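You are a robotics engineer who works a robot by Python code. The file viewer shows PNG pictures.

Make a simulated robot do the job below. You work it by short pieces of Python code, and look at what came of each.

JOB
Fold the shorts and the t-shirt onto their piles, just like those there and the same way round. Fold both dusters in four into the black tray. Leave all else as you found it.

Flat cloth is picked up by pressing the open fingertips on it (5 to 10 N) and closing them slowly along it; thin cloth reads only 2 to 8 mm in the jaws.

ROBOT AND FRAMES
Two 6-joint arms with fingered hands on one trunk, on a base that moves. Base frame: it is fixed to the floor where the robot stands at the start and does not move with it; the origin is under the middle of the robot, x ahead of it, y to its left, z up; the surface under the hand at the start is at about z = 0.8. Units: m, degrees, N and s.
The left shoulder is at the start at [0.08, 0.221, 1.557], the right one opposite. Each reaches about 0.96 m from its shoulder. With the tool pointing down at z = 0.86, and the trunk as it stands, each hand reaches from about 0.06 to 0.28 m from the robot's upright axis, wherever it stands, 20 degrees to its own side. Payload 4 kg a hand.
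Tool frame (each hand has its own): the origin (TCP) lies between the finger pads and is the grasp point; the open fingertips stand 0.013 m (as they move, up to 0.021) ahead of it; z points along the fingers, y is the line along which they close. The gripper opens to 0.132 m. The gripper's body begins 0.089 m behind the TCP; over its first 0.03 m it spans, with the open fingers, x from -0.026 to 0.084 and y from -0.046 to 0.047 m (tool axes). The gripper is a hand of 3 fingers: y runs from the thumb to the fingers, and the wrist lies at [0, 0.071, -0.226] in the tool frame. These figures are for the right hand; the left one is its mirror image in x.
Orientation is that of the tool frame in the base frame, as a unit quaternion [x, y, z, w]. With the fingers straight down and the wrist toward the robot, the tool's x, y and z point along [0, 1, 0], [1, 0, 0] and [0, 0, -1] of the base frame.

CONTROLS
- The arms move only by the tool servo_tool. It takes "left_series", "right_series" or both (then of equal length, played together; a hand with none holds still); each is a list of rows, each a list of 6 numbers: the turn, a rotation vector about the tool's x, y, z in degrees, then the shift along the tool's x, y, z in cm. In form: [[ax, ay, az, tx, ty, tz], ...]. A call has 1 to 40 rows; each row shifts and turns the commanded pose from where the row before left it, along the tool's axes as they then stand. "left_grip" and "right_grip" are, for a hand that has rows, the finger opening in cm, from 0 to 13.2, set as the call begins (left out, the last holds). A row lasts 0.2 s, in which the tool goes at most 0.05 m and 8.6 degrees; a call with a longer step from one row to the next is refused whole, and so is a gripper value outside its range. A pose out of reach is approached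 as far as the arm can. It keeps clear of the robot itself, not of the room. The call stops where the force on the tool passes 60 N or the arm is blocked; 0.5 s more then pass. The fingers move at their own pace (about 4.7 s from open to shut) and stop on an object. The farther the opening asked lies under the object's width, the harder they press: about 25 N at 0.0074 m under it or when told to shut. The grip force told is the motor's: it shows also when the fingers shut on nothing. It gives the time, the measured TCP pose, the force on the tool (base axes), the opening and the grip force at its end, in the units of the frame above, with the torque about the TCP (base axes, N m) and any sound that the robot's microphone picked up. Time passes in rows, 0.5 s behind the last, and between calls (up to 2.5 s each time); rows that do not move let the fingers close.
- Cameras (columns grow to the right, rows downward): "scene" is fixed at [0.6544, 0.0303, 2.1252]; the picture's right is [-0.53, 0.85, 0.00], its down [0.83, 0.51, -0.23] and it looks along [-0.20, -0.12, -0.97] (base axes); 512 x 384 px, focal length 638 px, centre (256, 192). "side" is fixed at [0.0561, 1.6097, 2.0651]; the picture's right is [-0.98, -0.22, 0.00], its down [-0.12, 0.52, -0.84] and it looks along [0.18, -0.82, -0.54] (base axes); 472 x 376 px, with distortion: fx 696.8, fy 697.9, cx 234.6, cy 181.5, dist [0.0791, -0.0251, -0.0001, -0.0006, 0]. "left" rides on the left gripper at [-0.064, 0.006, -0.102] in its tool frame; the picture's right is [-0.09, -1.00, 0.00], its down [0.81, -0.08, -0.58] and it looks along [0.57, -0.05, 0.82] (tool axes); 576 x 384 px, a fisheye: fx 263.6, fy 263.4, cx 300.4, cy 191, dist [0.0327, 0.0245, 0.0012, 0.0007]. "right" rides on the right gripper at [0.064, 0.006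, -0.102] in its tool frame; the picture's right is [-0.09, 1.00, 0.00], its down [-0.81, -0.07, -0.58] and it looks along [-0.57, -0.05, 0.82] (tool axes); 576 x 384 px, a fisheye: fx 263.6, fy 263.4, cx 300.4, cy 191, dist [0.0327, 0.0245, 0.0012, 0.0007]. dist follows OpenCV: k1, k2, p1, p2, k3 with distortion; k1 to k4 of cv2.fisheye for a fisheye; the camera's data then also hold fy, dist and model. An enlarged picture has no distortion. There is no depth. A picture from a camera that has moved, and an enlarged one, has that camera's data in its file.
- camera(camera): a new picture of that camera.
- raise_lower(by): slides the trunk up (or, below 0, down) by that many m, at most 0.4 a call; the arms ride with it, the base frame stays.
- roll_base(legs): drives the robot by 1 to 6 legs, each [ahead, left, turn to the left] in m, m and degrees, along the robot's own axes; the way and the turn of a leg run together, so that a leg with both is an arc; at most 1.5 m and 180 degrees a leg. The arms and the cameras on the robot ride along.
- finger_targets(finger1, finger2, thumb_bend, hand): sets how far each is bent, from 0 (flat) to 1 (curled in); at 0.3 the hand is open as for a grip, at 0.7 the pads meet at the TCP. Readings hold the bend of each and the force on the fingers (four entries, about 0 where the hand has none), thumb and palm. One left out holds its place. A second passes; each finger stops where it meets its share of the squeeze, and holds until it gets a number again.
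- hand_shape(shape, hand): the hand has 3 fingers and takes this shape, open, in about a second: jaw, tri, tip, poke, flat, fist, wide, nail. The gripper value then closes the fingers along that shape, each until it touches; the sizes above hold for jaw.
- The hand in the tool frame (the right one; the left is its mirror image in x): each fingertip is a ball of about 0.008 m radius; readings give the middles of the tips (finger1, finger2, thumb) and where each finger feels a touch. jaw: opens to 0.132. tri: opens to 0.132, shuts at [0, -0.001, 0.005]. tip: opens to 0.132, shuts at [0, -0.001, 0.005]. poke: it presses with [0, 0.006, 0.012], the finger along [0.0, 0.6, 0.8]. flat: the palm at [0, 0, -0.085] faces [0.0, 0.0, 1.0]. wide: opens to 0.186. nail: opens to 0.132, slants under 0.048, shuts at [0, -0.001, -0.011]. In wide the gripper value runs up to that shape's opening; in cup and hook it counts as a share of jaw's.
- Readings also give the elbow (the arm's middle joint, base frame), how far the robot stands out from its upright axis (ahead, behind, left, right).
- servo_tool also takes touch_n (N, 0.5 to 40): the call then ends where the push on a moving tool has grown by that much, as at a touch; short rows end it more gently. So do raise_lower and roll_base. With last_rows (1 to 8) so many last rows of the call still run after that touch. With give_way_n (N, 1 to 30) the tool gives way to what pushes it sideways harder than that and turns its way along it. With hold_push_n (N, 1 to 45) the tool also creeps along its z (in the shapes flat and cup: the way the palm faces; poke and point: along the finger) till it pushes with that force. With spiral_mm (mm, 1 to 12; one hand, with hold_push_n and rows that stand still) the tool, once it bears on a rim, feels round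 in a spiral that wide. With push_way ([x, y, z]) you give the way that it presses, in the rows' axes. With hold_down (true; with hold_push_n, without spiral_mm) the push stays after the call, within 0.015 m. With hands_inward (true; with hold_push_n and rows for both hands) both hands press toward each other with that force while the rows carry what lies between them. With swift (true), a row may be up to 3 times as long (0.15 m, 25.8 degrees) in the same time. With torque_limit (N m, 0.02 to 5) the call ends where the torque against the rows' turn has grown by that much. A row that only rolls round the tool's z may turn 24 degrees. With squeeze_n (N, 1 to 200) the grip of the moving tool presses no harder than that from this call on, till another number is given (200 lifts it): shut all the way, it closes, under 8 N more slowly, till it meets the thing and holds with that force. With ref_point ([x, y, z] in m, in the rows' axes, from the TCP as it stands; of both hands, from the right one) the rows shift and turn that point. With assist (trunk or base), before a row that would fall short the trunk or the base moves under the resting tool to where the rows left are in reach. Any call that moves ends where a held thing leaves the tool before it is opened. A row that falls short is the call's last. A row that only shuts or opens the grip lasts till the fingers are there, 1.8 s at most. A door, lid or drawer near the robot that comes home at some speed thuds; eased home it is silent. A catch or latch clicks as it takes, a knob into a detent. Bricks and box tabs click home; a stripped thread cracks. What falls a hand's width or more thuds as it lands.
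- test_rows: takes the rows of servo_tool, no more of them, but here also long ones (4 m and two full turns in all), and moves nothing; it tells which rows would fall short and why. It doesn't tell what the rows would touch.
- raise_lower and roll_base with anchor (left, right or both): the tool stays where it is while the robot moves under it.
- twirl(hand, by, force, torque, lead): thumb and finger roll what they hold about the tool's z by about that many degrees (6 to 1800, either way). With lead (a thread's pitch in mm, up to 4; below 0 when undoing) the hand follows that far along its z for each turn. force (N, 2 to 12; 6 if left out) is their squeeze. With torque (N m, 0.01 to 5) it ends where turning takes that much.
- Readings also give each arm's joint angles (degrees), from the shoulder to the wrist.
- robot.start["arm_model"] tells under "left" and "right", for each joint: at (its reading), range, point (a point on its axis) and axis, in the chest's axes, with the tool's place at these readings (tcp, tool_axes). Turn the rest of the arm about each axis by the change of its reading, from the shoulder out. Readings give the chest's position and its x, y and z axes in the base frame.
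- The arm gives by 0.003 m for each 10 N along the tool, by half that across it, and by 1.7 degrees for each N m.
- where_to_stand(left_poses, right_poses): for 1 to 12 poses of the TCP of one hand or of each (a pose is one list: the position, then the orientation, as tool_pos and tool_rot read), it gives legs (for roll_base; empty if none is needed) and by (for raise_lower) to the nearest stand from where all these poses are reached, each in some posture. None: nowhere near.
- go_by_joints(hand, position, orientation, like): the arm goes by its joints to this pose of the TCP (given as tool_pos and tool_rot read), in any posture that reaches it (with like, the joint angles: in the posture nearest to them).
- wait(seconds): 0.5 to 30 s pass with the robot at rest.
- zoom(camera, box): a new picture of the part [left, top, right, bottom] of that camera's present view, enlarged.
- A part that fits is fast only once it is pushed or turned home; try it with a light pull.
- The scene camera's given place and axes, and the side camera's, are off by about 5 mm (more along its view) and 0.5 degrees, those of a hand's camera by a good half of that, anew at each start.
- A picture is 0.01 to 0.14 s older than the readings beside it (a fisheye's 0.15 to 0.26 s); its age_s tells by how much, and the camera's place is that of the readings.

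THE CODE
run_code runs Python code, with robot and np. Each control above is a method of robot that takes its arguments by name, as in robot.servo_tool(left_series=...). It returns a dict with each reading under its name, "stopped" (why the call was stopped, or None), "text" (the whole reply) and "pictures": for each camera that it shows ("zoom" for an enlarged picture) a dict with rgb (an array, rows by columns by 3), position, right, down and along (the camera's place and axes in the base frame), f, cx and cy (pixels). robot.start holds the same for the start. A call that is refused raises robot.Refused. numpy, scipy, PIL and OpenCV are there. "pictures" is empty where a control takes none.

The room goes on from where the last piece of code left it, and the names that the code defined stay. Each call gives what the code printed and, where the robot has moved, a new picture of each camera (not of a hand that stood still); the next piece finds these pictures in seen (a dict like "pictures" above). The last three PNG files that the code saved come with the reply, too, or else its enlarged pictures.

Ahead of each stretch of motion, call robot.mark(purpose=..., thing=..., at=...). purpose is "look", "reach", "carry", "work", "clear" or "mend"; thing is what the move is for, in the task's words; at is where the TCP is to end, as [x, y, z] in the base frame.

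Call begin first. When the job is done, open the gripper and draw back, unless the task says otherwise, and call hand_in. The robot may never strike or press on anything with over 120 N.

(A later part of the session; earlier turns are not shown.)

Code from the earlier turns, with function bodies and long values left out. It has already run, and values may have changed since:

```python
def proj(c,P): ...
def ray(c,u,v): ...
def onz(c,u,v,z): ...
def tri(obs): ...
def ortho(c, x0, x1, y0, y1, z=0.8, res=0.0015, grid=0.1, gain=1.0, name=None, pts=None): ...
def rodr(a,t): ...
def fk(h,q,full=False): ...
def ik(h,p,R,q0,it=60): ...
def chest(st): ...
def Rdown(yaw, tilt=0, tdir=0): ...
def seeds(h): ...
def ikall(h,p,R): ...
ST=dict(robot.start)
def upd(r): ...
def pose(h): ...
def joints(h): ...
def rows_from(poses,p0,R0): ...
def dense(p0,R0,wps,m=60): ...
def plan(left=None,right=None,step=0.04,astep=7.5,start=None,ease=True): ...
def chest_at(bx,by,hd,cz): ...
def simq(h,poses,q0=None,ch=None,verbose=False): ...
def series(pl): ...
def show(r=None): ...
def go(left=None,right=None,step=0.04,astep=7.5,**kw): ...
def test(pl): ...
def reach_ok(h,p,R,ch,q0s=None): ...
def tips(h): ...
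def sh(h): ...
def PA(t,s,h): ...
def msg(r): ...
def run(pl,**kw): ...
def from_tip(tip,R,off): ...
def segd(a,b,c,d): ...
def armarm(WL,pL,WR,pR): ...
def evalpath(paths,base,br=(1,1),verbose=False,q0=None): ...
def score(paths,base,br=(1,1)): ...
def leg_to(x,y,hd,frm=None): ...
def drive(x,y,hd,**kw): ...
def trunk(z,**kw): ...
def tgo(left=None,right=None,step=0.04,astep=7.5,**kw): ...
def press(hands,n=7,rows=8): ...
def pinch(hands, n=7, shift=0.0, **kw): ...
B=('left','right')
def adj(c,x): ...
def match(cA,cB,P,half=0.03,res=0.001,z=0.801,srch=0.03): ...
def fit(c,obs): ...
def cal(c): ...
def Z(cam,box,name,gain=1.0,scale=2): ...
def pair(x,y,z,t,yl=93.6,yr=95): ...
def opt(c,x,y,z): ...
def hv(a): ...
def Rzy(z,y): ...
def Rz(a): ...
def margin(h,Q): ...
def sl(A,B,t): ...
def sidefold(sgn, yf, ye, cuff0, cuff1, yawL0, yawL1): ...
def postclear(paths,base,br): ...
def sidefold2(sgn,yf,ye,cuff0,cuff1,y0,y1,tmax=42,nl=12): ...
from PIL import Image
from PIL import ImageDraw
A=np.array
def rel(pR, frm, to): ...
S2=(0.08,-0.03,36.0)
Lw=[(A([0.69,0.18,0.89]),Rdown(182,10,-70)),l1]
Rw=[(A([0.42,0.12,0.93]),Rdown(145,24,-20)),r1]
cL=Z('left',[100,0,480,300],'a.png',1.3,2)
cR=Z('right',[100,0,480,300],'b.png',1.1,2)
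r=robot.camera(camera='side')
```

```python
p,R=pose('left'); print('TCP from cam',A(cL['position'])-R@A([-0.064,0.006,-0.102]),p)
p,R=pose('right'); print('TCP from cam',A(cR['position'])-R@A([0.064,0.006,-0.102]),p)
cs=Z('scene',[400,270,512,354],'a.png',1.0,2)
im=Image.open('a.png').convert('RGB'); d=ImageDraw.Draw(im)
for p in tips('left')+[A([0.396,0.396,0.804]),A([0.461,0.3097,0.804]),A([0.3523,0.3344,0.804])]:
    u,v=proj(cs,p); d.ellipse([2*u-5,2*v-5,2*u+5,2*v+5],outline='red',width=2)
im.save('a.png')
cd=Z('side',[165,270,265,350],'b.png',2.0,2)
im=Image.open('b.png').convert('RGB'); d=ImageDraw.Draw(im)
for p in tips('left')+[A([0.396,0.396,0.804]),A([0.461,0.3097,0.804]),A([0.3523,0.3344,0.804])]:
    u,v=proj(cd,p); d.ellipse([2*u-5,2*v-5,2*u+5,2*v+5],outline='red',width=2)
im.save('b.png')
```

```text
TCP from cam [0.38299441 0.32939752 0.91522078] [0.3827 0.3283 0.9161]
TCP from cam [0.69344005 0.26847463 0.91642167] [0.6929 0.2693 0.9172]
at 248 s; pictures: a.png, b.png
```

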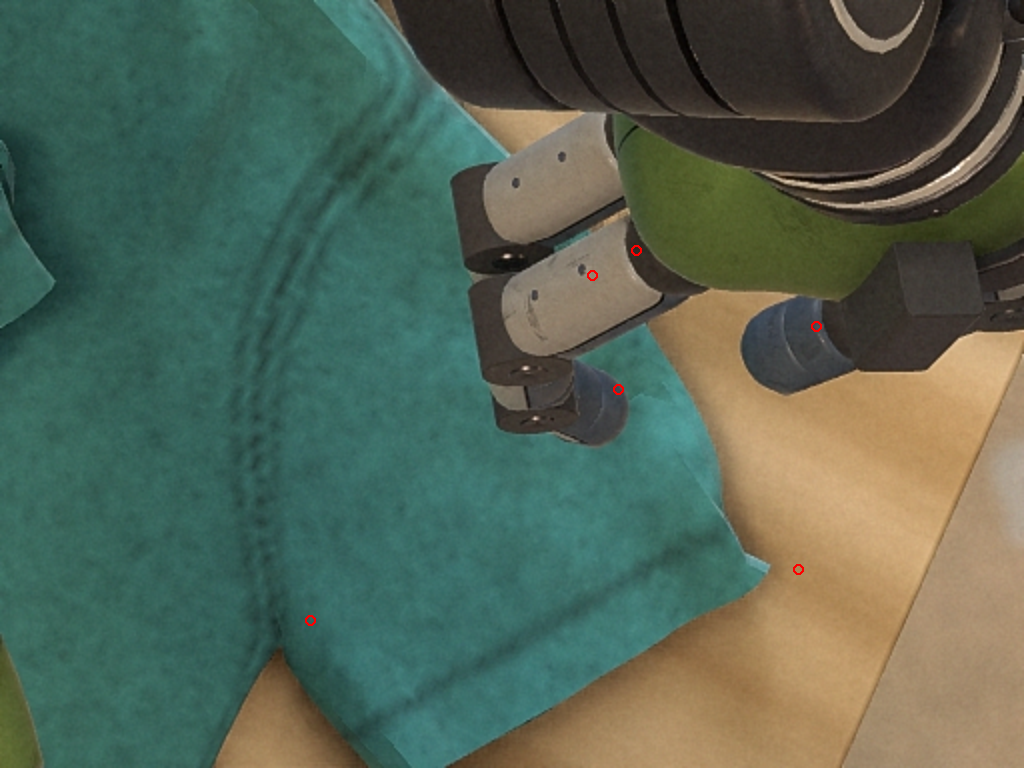

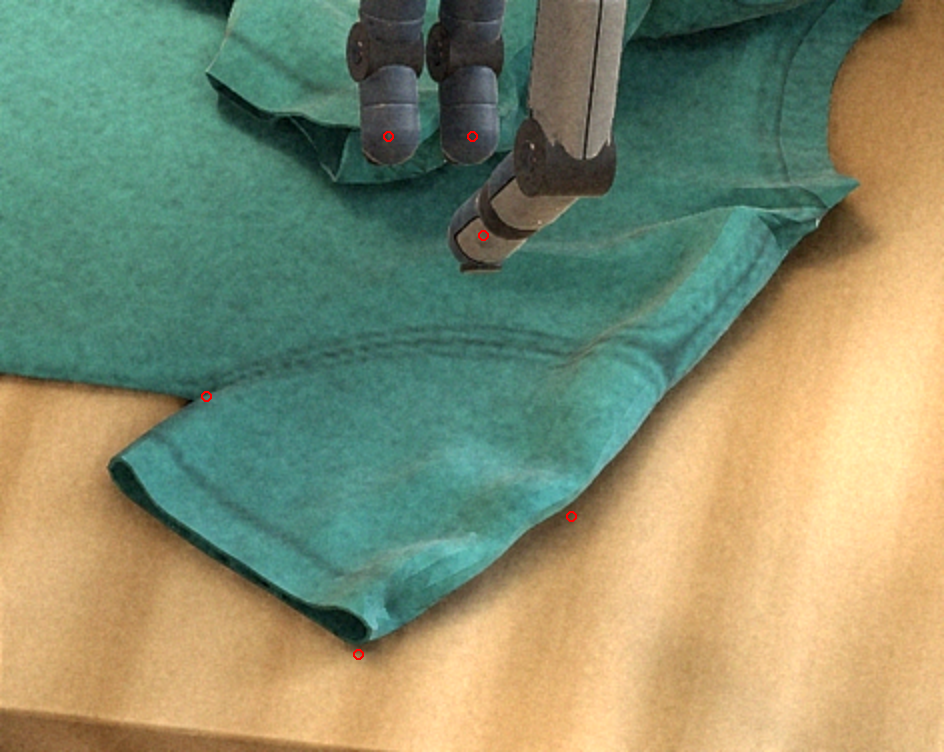

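```python
robot.mark(purpose='reach',thing='t-shirt sleeve and hem corner',at=[0.386,0.366,0.817])
Lw=[(A([0.386,0.360,0.87]),Rdown(-50,10,30)),(A([0.386,0.365,0.829]),Rdown(-46,5,35))]
Rw=[(A([0.705,0.300,0.87]),Rdown(180,9,80)),(A([0.708,0.307,0.829]),Rdown(180,5,90))]
r=tgo(left=Lw,right=Rw,step=0.025)
print(joints('left'),joints('right'))
cL=Z('left',[170,60,430,300],'a.png',1.3,2)
cR=Z('right',[170,60,430,300],'b.png',1.2,2)
print(onz(cR,0,0,0.804))
```

```text
MSG: left joints allow a turn about the tool's z of: [100.0, -20.0] | right joints allow a turn about the tool's z of: [10.0, -40.0]
[ -19.7    6.5   84.9  -37.5 -104.5  -66.5] [ -15.4   39.9   33.5  -37.6  -49.8 -107.5]
[0.76315069 0.24611367 0.804     ]
at 251 s; pictures: scene, right, left, side, a.png, b.png
```

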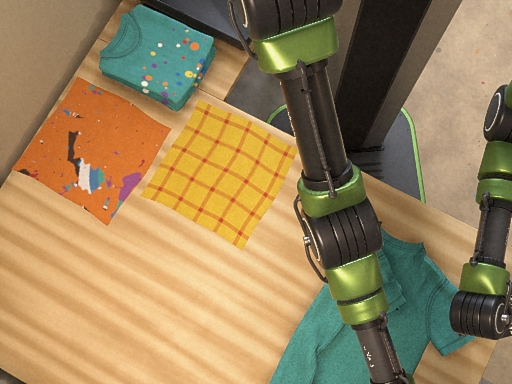

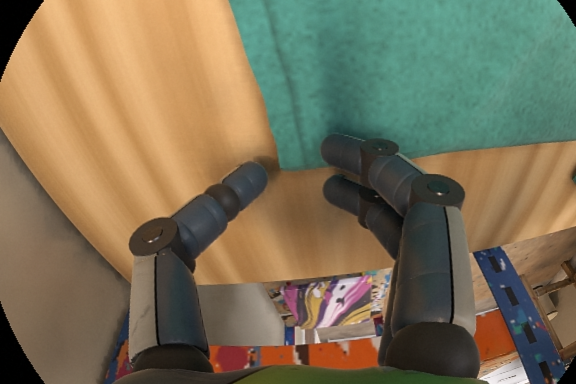

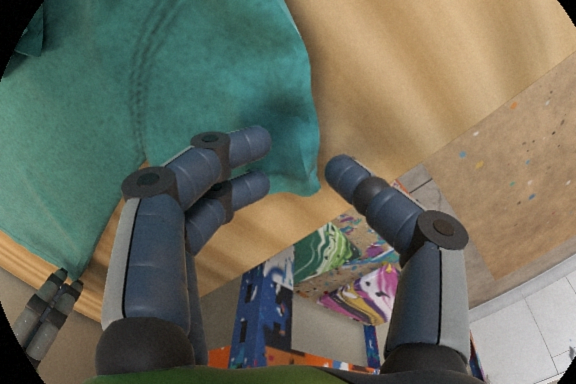

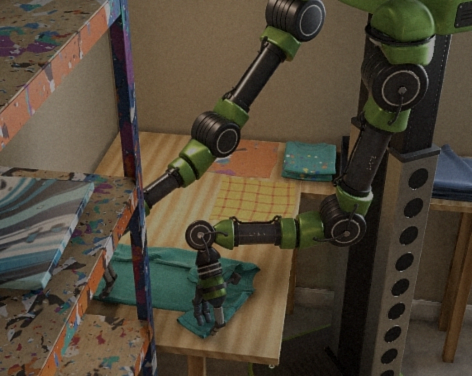

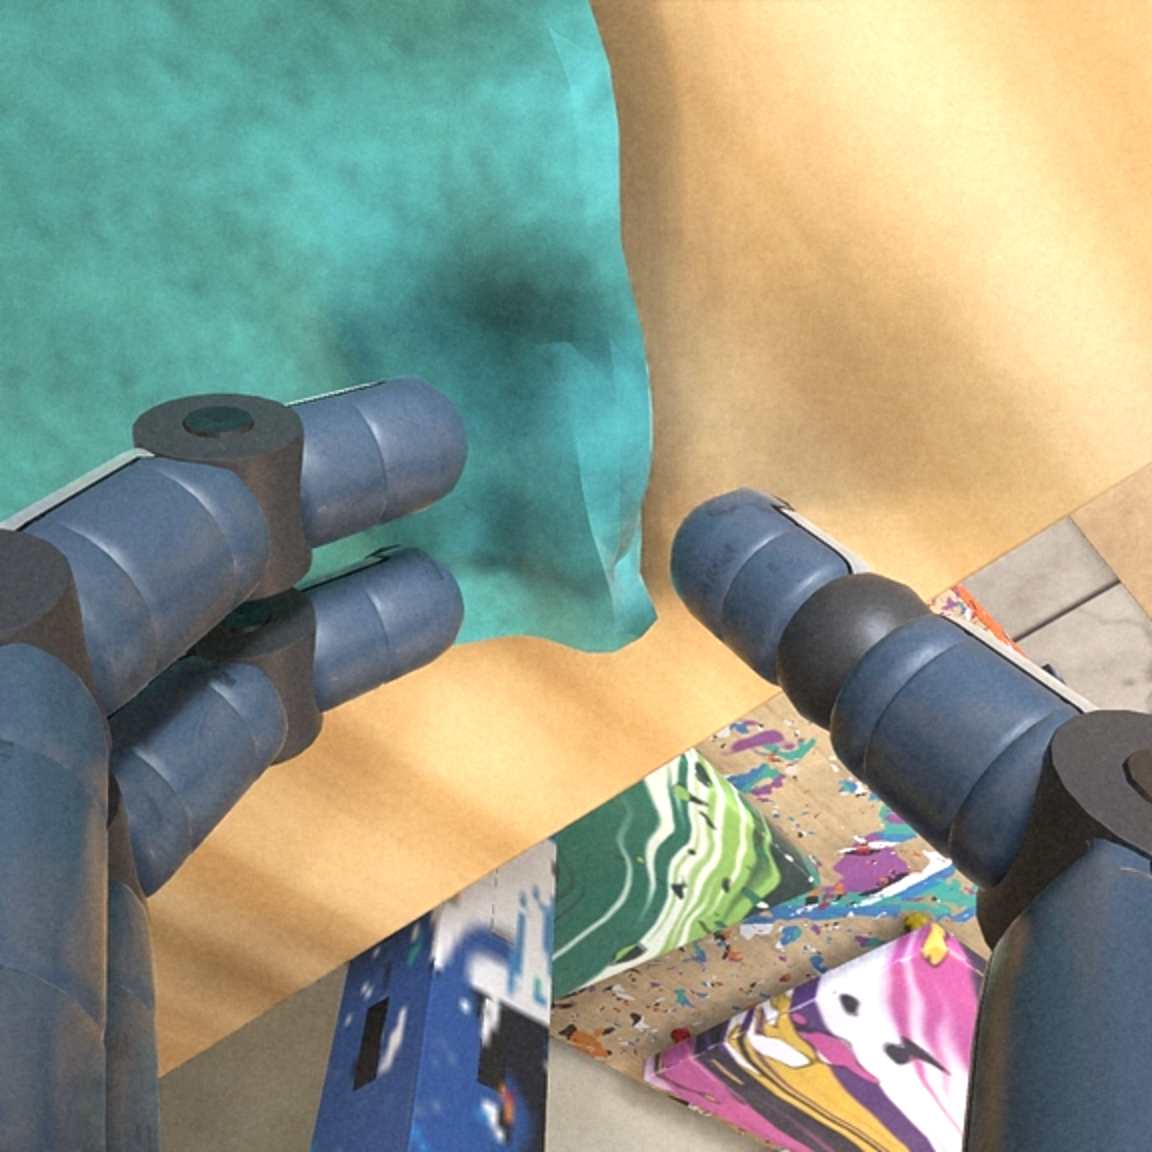

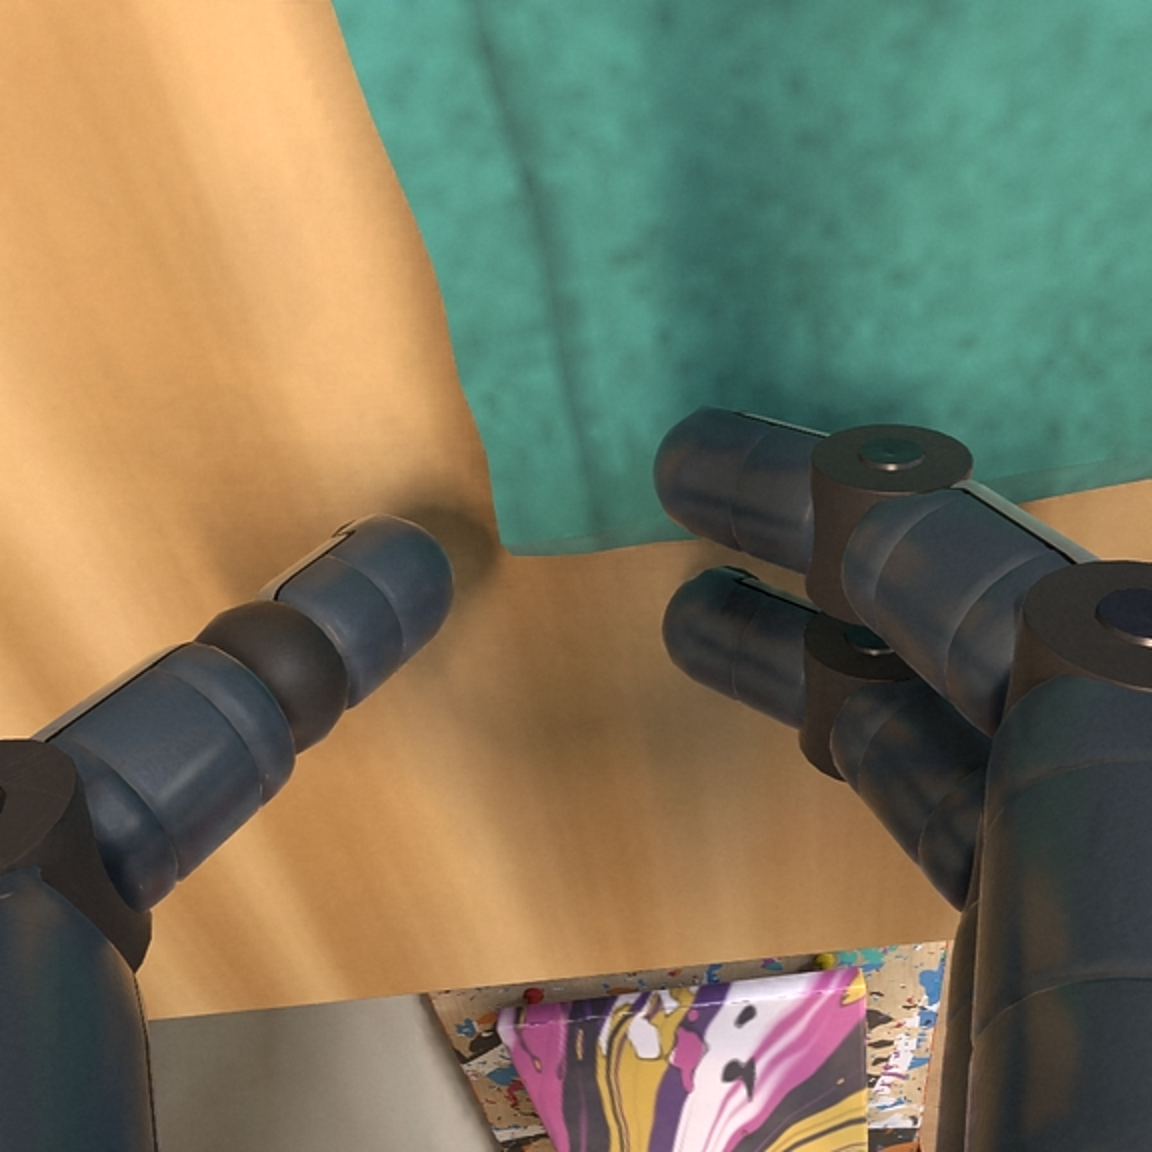

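```python
print(onz(cR,500/2,552/2,0.803),onz(cR,470/2,400/2,0.803),onz(cR,700/2,540/2,0.803)); print(tips('right'))
print(onz(cL,655/2,620/2,0.808),onz(cL,650/2,450/2,0.808),onz(cL,460/2,643/2,0.804)); print(tips('left'))
```

```text
[0.72285164 0.31995466 0.803     ] [0.72324036 0.29523887 0.803     ] [0.69341978 0.32081529 0.803     ]
[array([0.68915858, 0.29622999, 0.82178041]), array([0.68909557, 0.32057777, 0.82345422]), array([0.7324861 , 0.3084583 , 0.82459902])]
[0.39335704 0.39134692 0.808     ] [0.37627211 0.36838375 0.808     ] [0.42162864 0.3780844  0.804     ]
[array([0.39370139, 0.34340945, 0.82112562]), array([0.41093247, 0.36088462, 0.8241204 ]), array([0.37286542, 0.38294439, 0.82334174])]
at 251 s; pictures: none, as the robot has not moved
```

```python
r=press(B,7); print(pose('left')[0],pose('right')[0],ST['left_contact_force'],ST['right_contact_force'])
r=pinch(B,7,shift=1.0); print(pose('left')[0],pose('right')[0],ST['left_gripper_width'],ST['right_gripper_width'],ST['left_grasp_force'],ST['right_grasp_force'])
robot.mark(purpose='work',thing='t-shirt side fold',at=[0.39,0.335,0.872])
pl_,pr_=pose('left')[0],pose('right')[0]
Lw=[(pl_+A([0,-0.003,0.022]),Rdown(-50,7,30)),(A([0.392,0.332,0.872]),Rdown(-66,13,20))]
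Rw=[(pr_+A([0,-0.002,0.014]),Rdown(180,8,90)),(A([pr_[0],0.294,0.845]),Rdown(180,17,90))]
r=tgo(left=Lw,right=Rw,step=0.015)
cL=Z('left',[100,0,480,300],'a.png',1.3,2)
cR=Z('right',[100,0,480,300],'b.png',1.2,2)
cd=Z('side',[85,230,285,350],'c.png',2.0,2)
```

```text
[0.389  0.3667 0.816 ] [0.709  0.3094 0.8161] [-0.4, 0.1, 7.2] [-0.5, -0.4, 6.5]
[0.3973 0.3582 0.816 ] [0.6972 0.3103 0.8154] 0.0 0.0 25.1 24.9
MSG: left joints allow a turn about the tool's z of: [80.0, -30.0] | right joints allow a turn about the tool's z of: [80.0, -30.0]
at 258 s; pictures: scene, right, left, side, a.png, b.png, c.png
```

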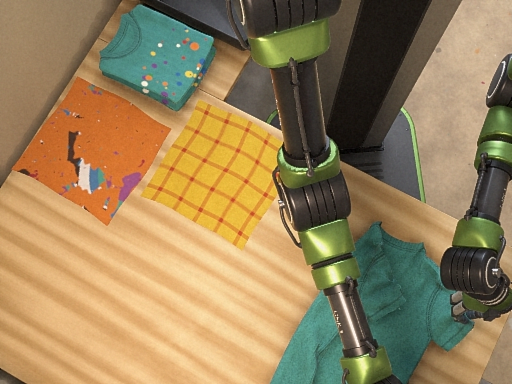

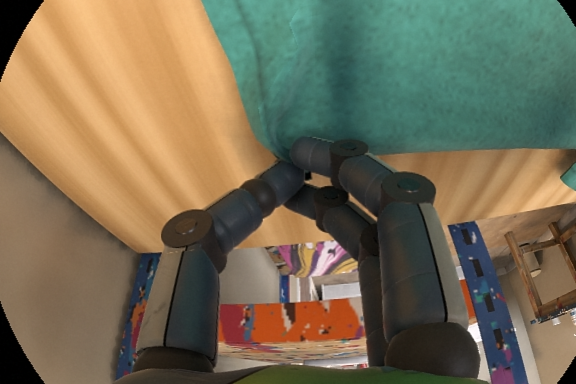

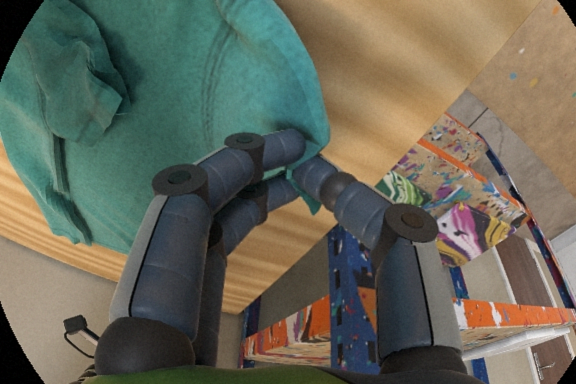

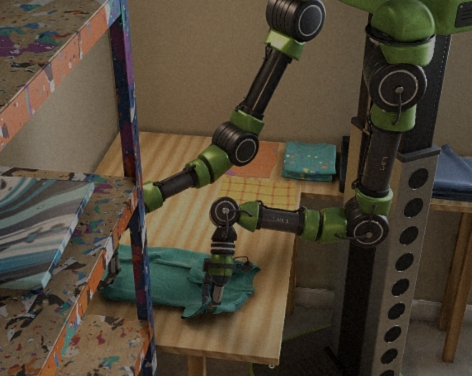

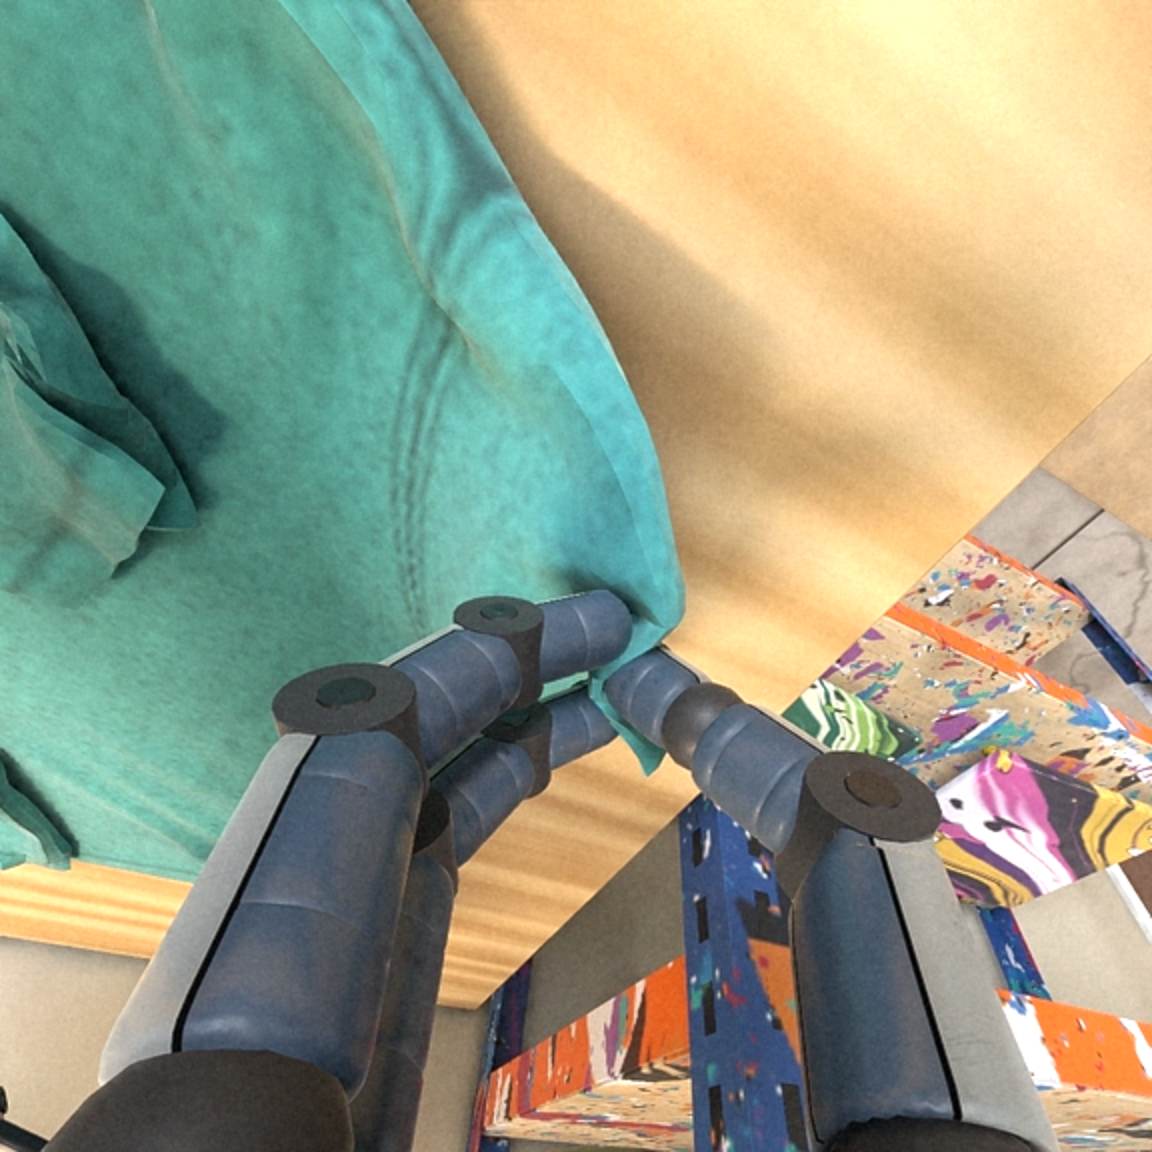

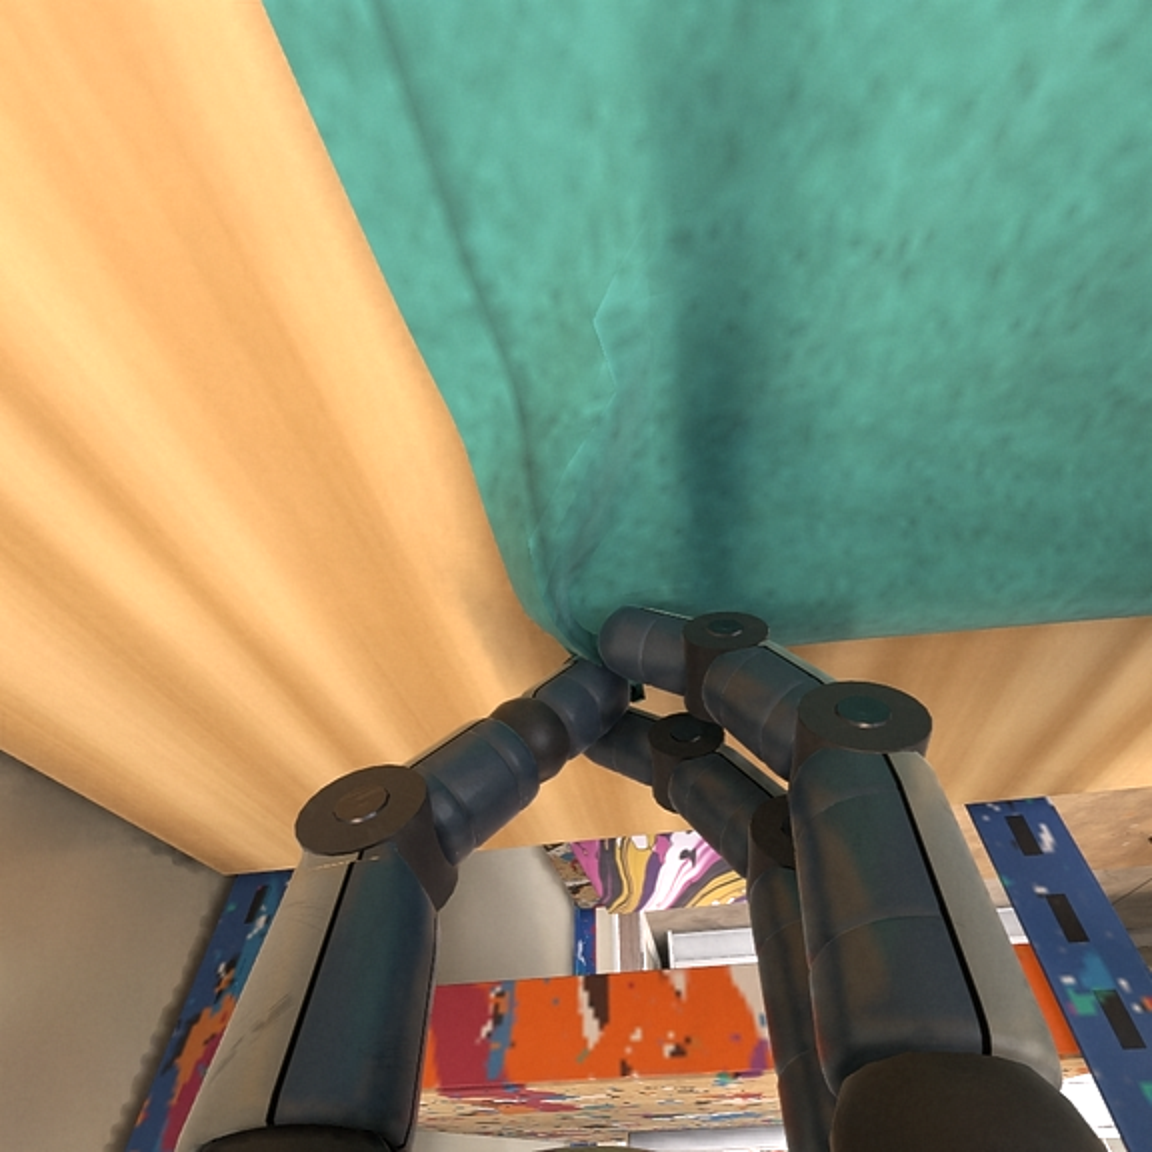

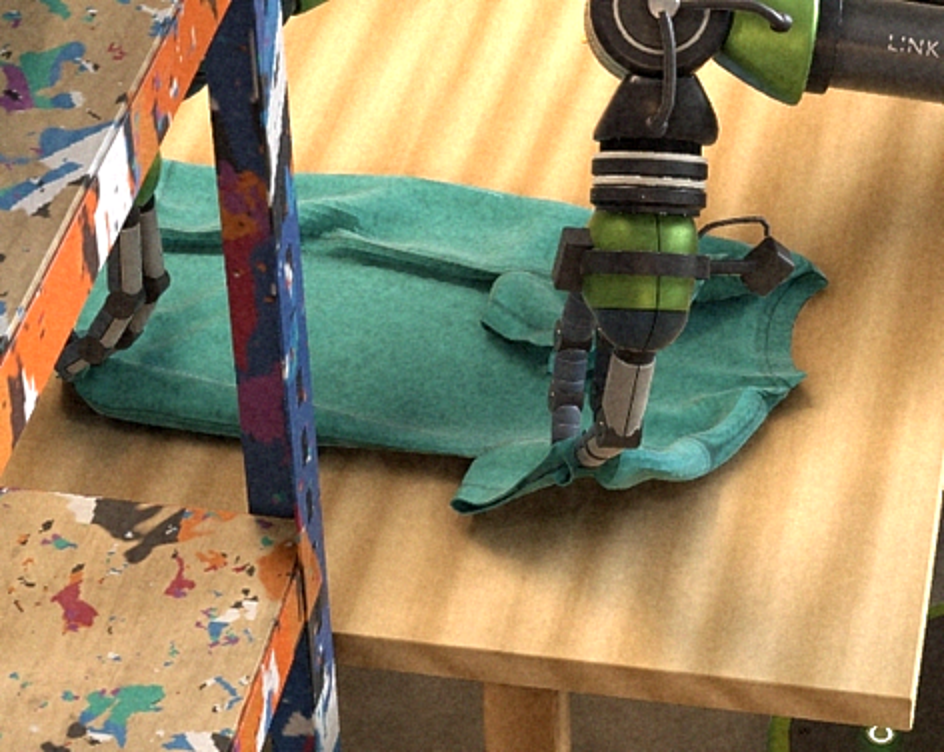

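```python
robot.mark(purpose='work',thing='t-shirt side fold',at=[0.388,0.142,0.845])
Lw=[(A([0.390,0.268,0.910]),Rdown(-92,20,15)),(A([0.388,0.195,0.897]),Rdown(-118,27,12))]
Rw=[(A([0.699,0.270,0.860]),Rdown(180,28,90)),(A([0.700,0.236,0.860]),Rdown(180,39,90))]
r=tgo(left=Lw,right=Rw,step=0.018,astep=6)
cL=Z('left',[60,0,520,340],'a.png',1.3,2)
cR=Z('right',[100,0,480,300],'b.png',1.2,2)
cd=Z('side',[85,230,285,350],'c.png',2.0,2)
```

```text
MSG: left joints allow a turn about the tool's z of: [50.0, -80.0] | right joints allow a turn about the tool's z of: [330.0, -20.0]
at 262 s; pictures: scene, right, left, side, a.png, b.png, c.png
```

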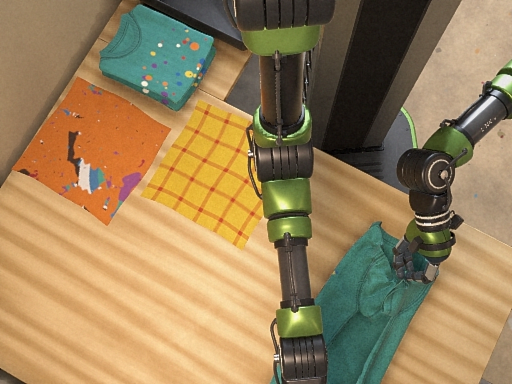

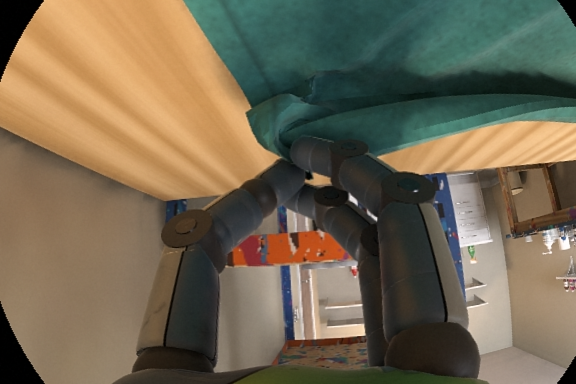

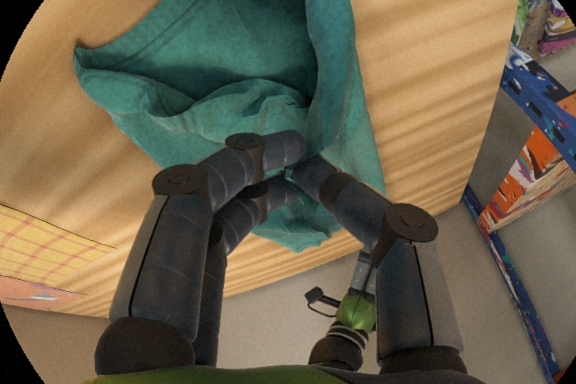

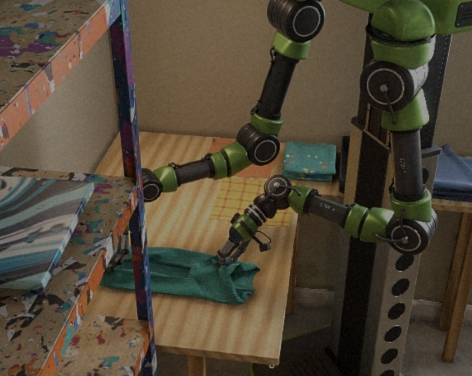

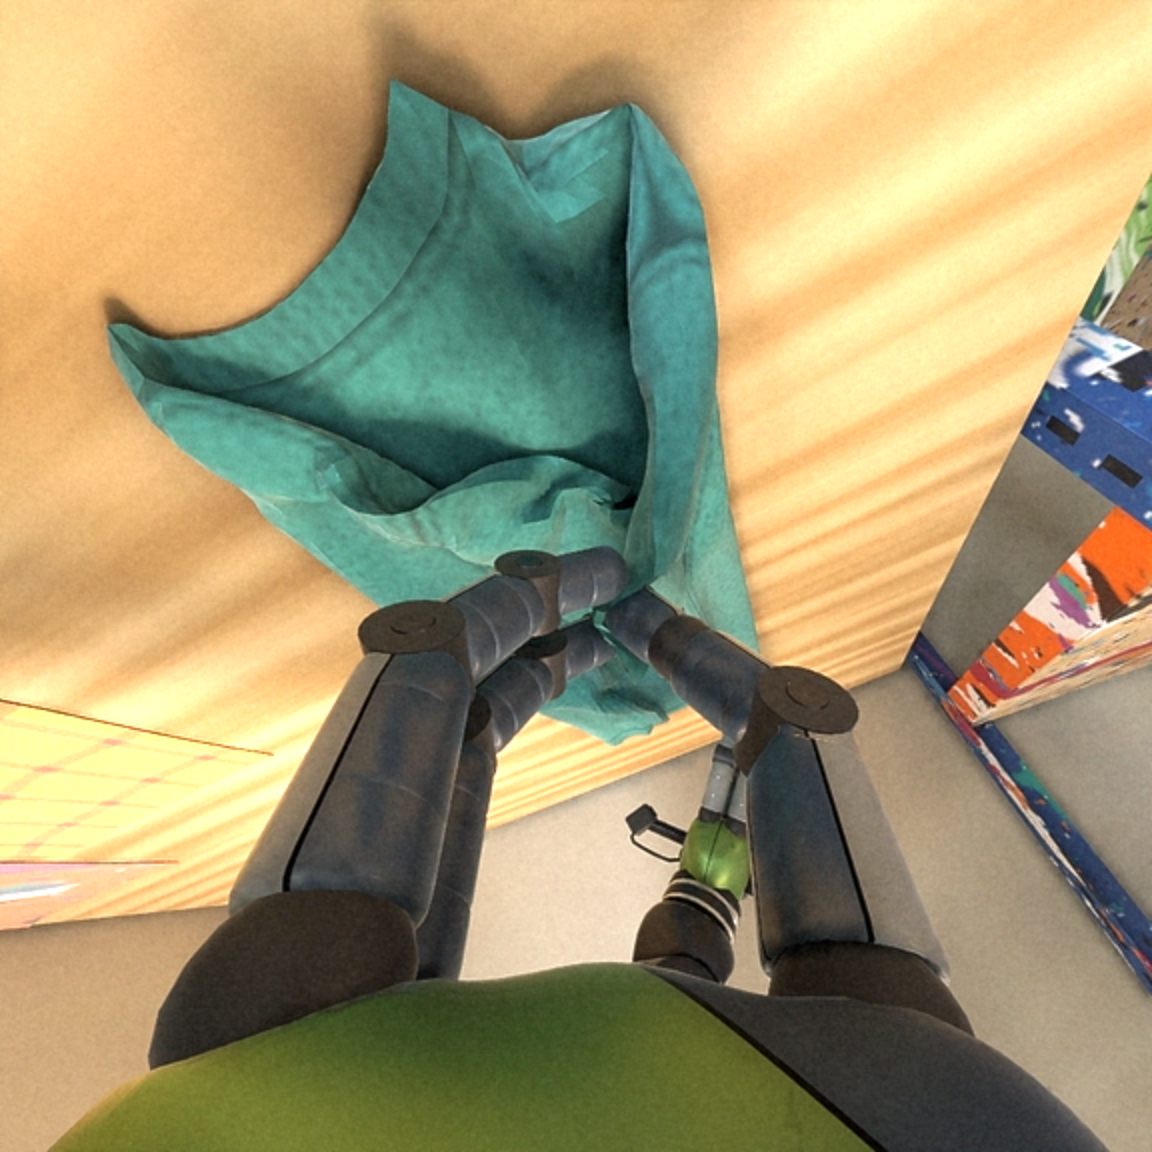

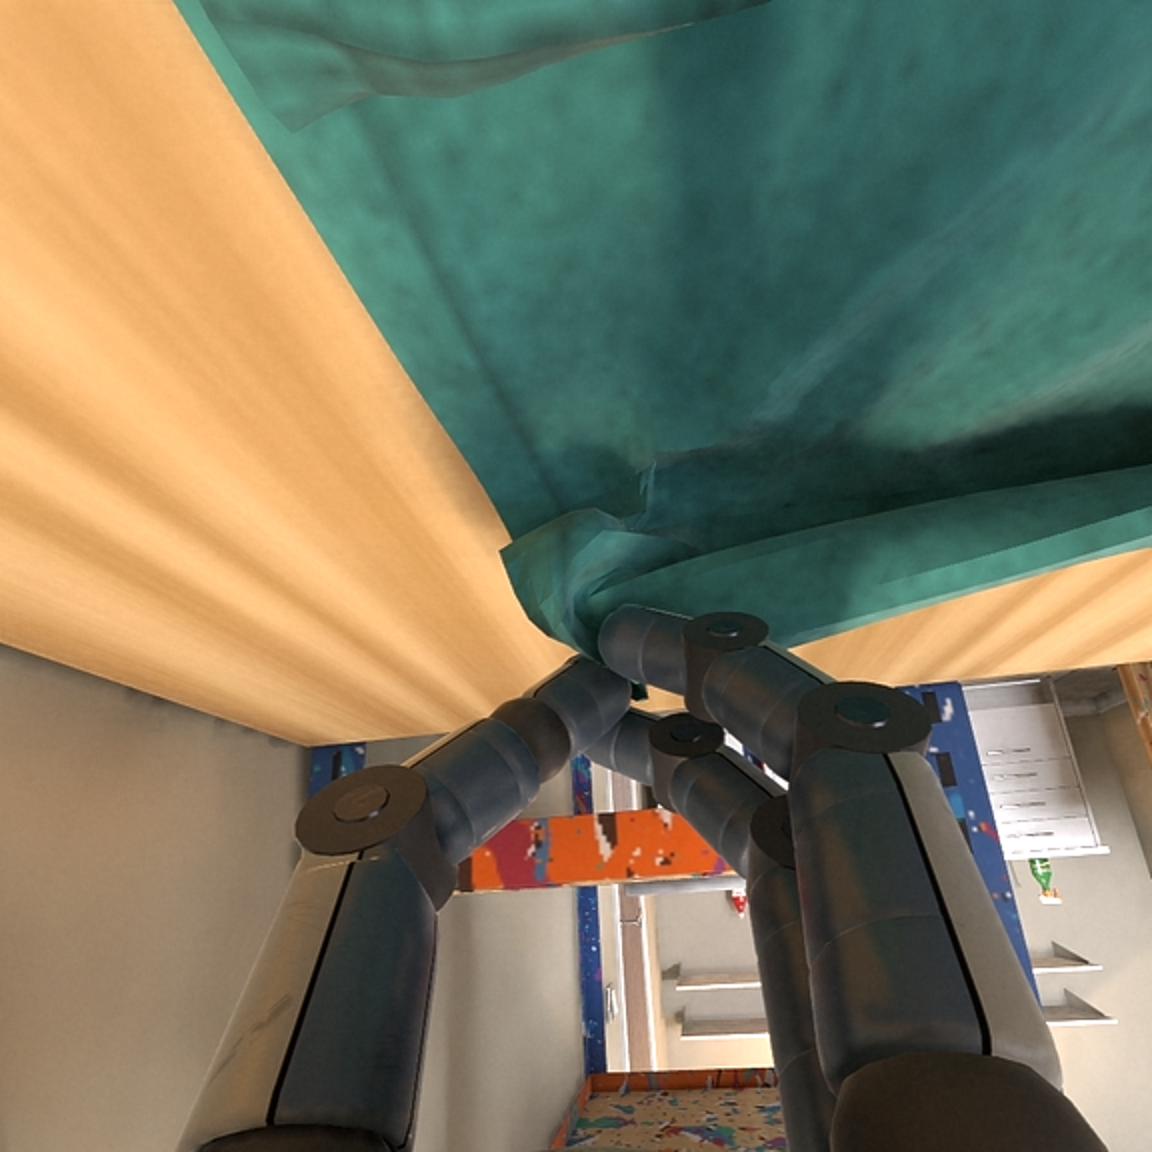

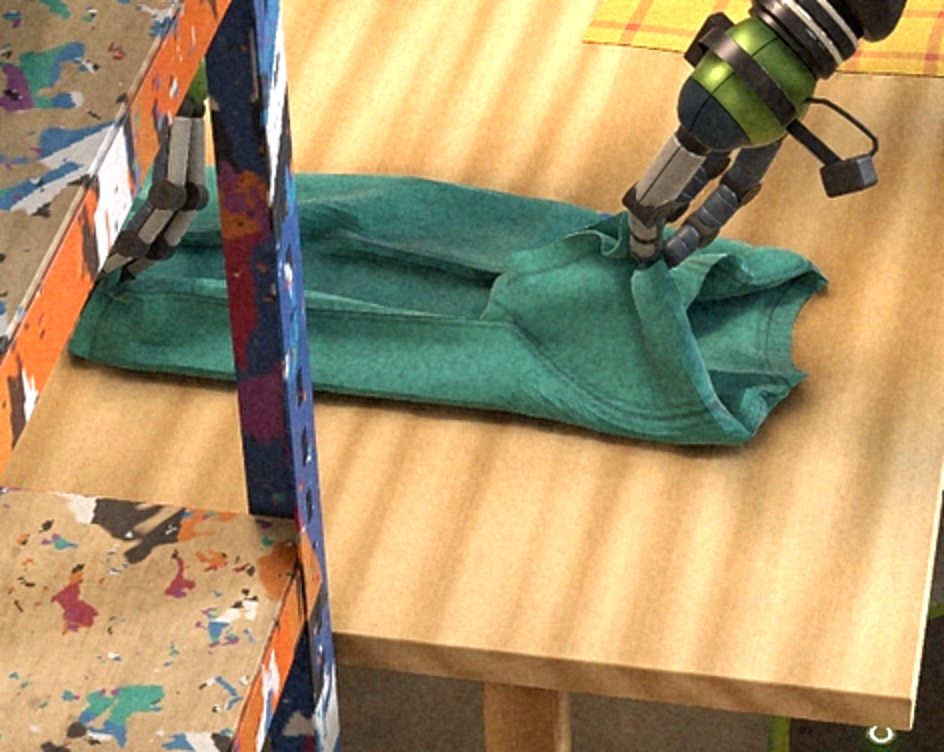

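```python
for uv in [(75,355),(230,378),(330,393),(520,412),(640,438),(745,442),(803,378)]: print(uv,onz(cd,uv[0]/2,uv[1]/2,0.808).round(3))
cs=Z('scene',[250,200,496,384],'a.png',1.1,2)
ortho(cs,0.25,0.78,0.0,0.42,z=0.81,res=0.0005,grid=0.05,gain=1.1,name='a.png')
```

```text
(75, 355) [0.716 0.26  0.808]
(230, 378) [0.622 0.261 0.808]
(330, 393) [0.562 0.261 0.808]
(520, 412) [0.453 0.255 0.808]
(640, 438) [0.382 0.261 0.808]
(745, 442) [0.324 0.253 0.808]
(803, 378) [0.302 0.193 0.808]
at 262 s; pictures: a.png
```

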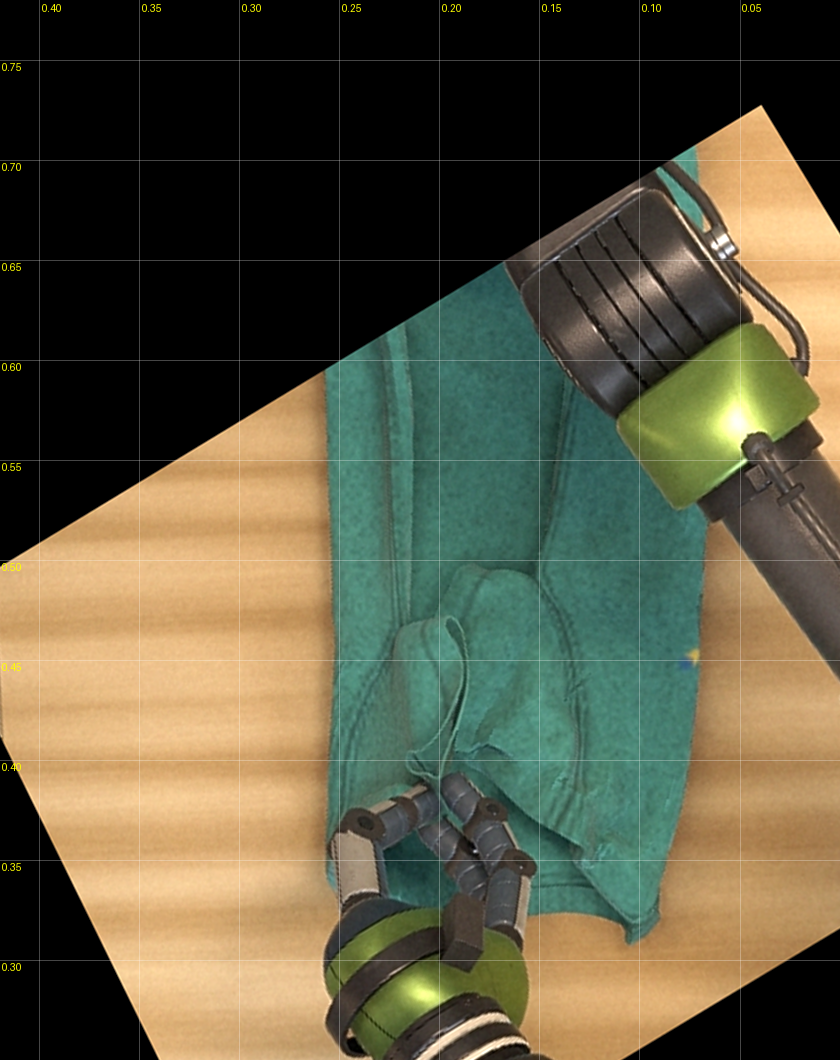

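```python
Lw=[(A([0.388,0.160,0.875]),Rdown(-133,32,14)),(A([0.389,0.137,0.843]),Rdown(-145,35,15))]
Rw=[(A([0.701,0.218,0.852]),Rdown(180,43,90)),(A([0.702,0.206,0.840]),Rdown(180,46,90))]
r=tgo(left=Lw,right=Rw,step=0.015,astep=6)
print(ST['left_contact_force'],ST['right_contact_force'])
cR=Z('right',[100,0,480,300],'b.png',1.2,2)
cd=Z('side',[85,230,285,350],'c.png',2.0,2)
cs=Z('scene',[250,200,496,384],'a.png',1.1,2)
ortho(cs,0.25,0.78,0.0,0.42,z=0.81,res=0.0005,grid=0.05,gain=1.1,name='a.png')
```

```text
MSG: left joints allow a turn about the tool's z of: [40.0, -290.0] | right joints allow a turn about the tool's z of: [330.0, 0.0]
[0.2, 1.6, -0.4] [-0.4, 0.9, -0.6]
at 266 s; pictures: scene, right, left, side, b.png, c.png, a.png
```

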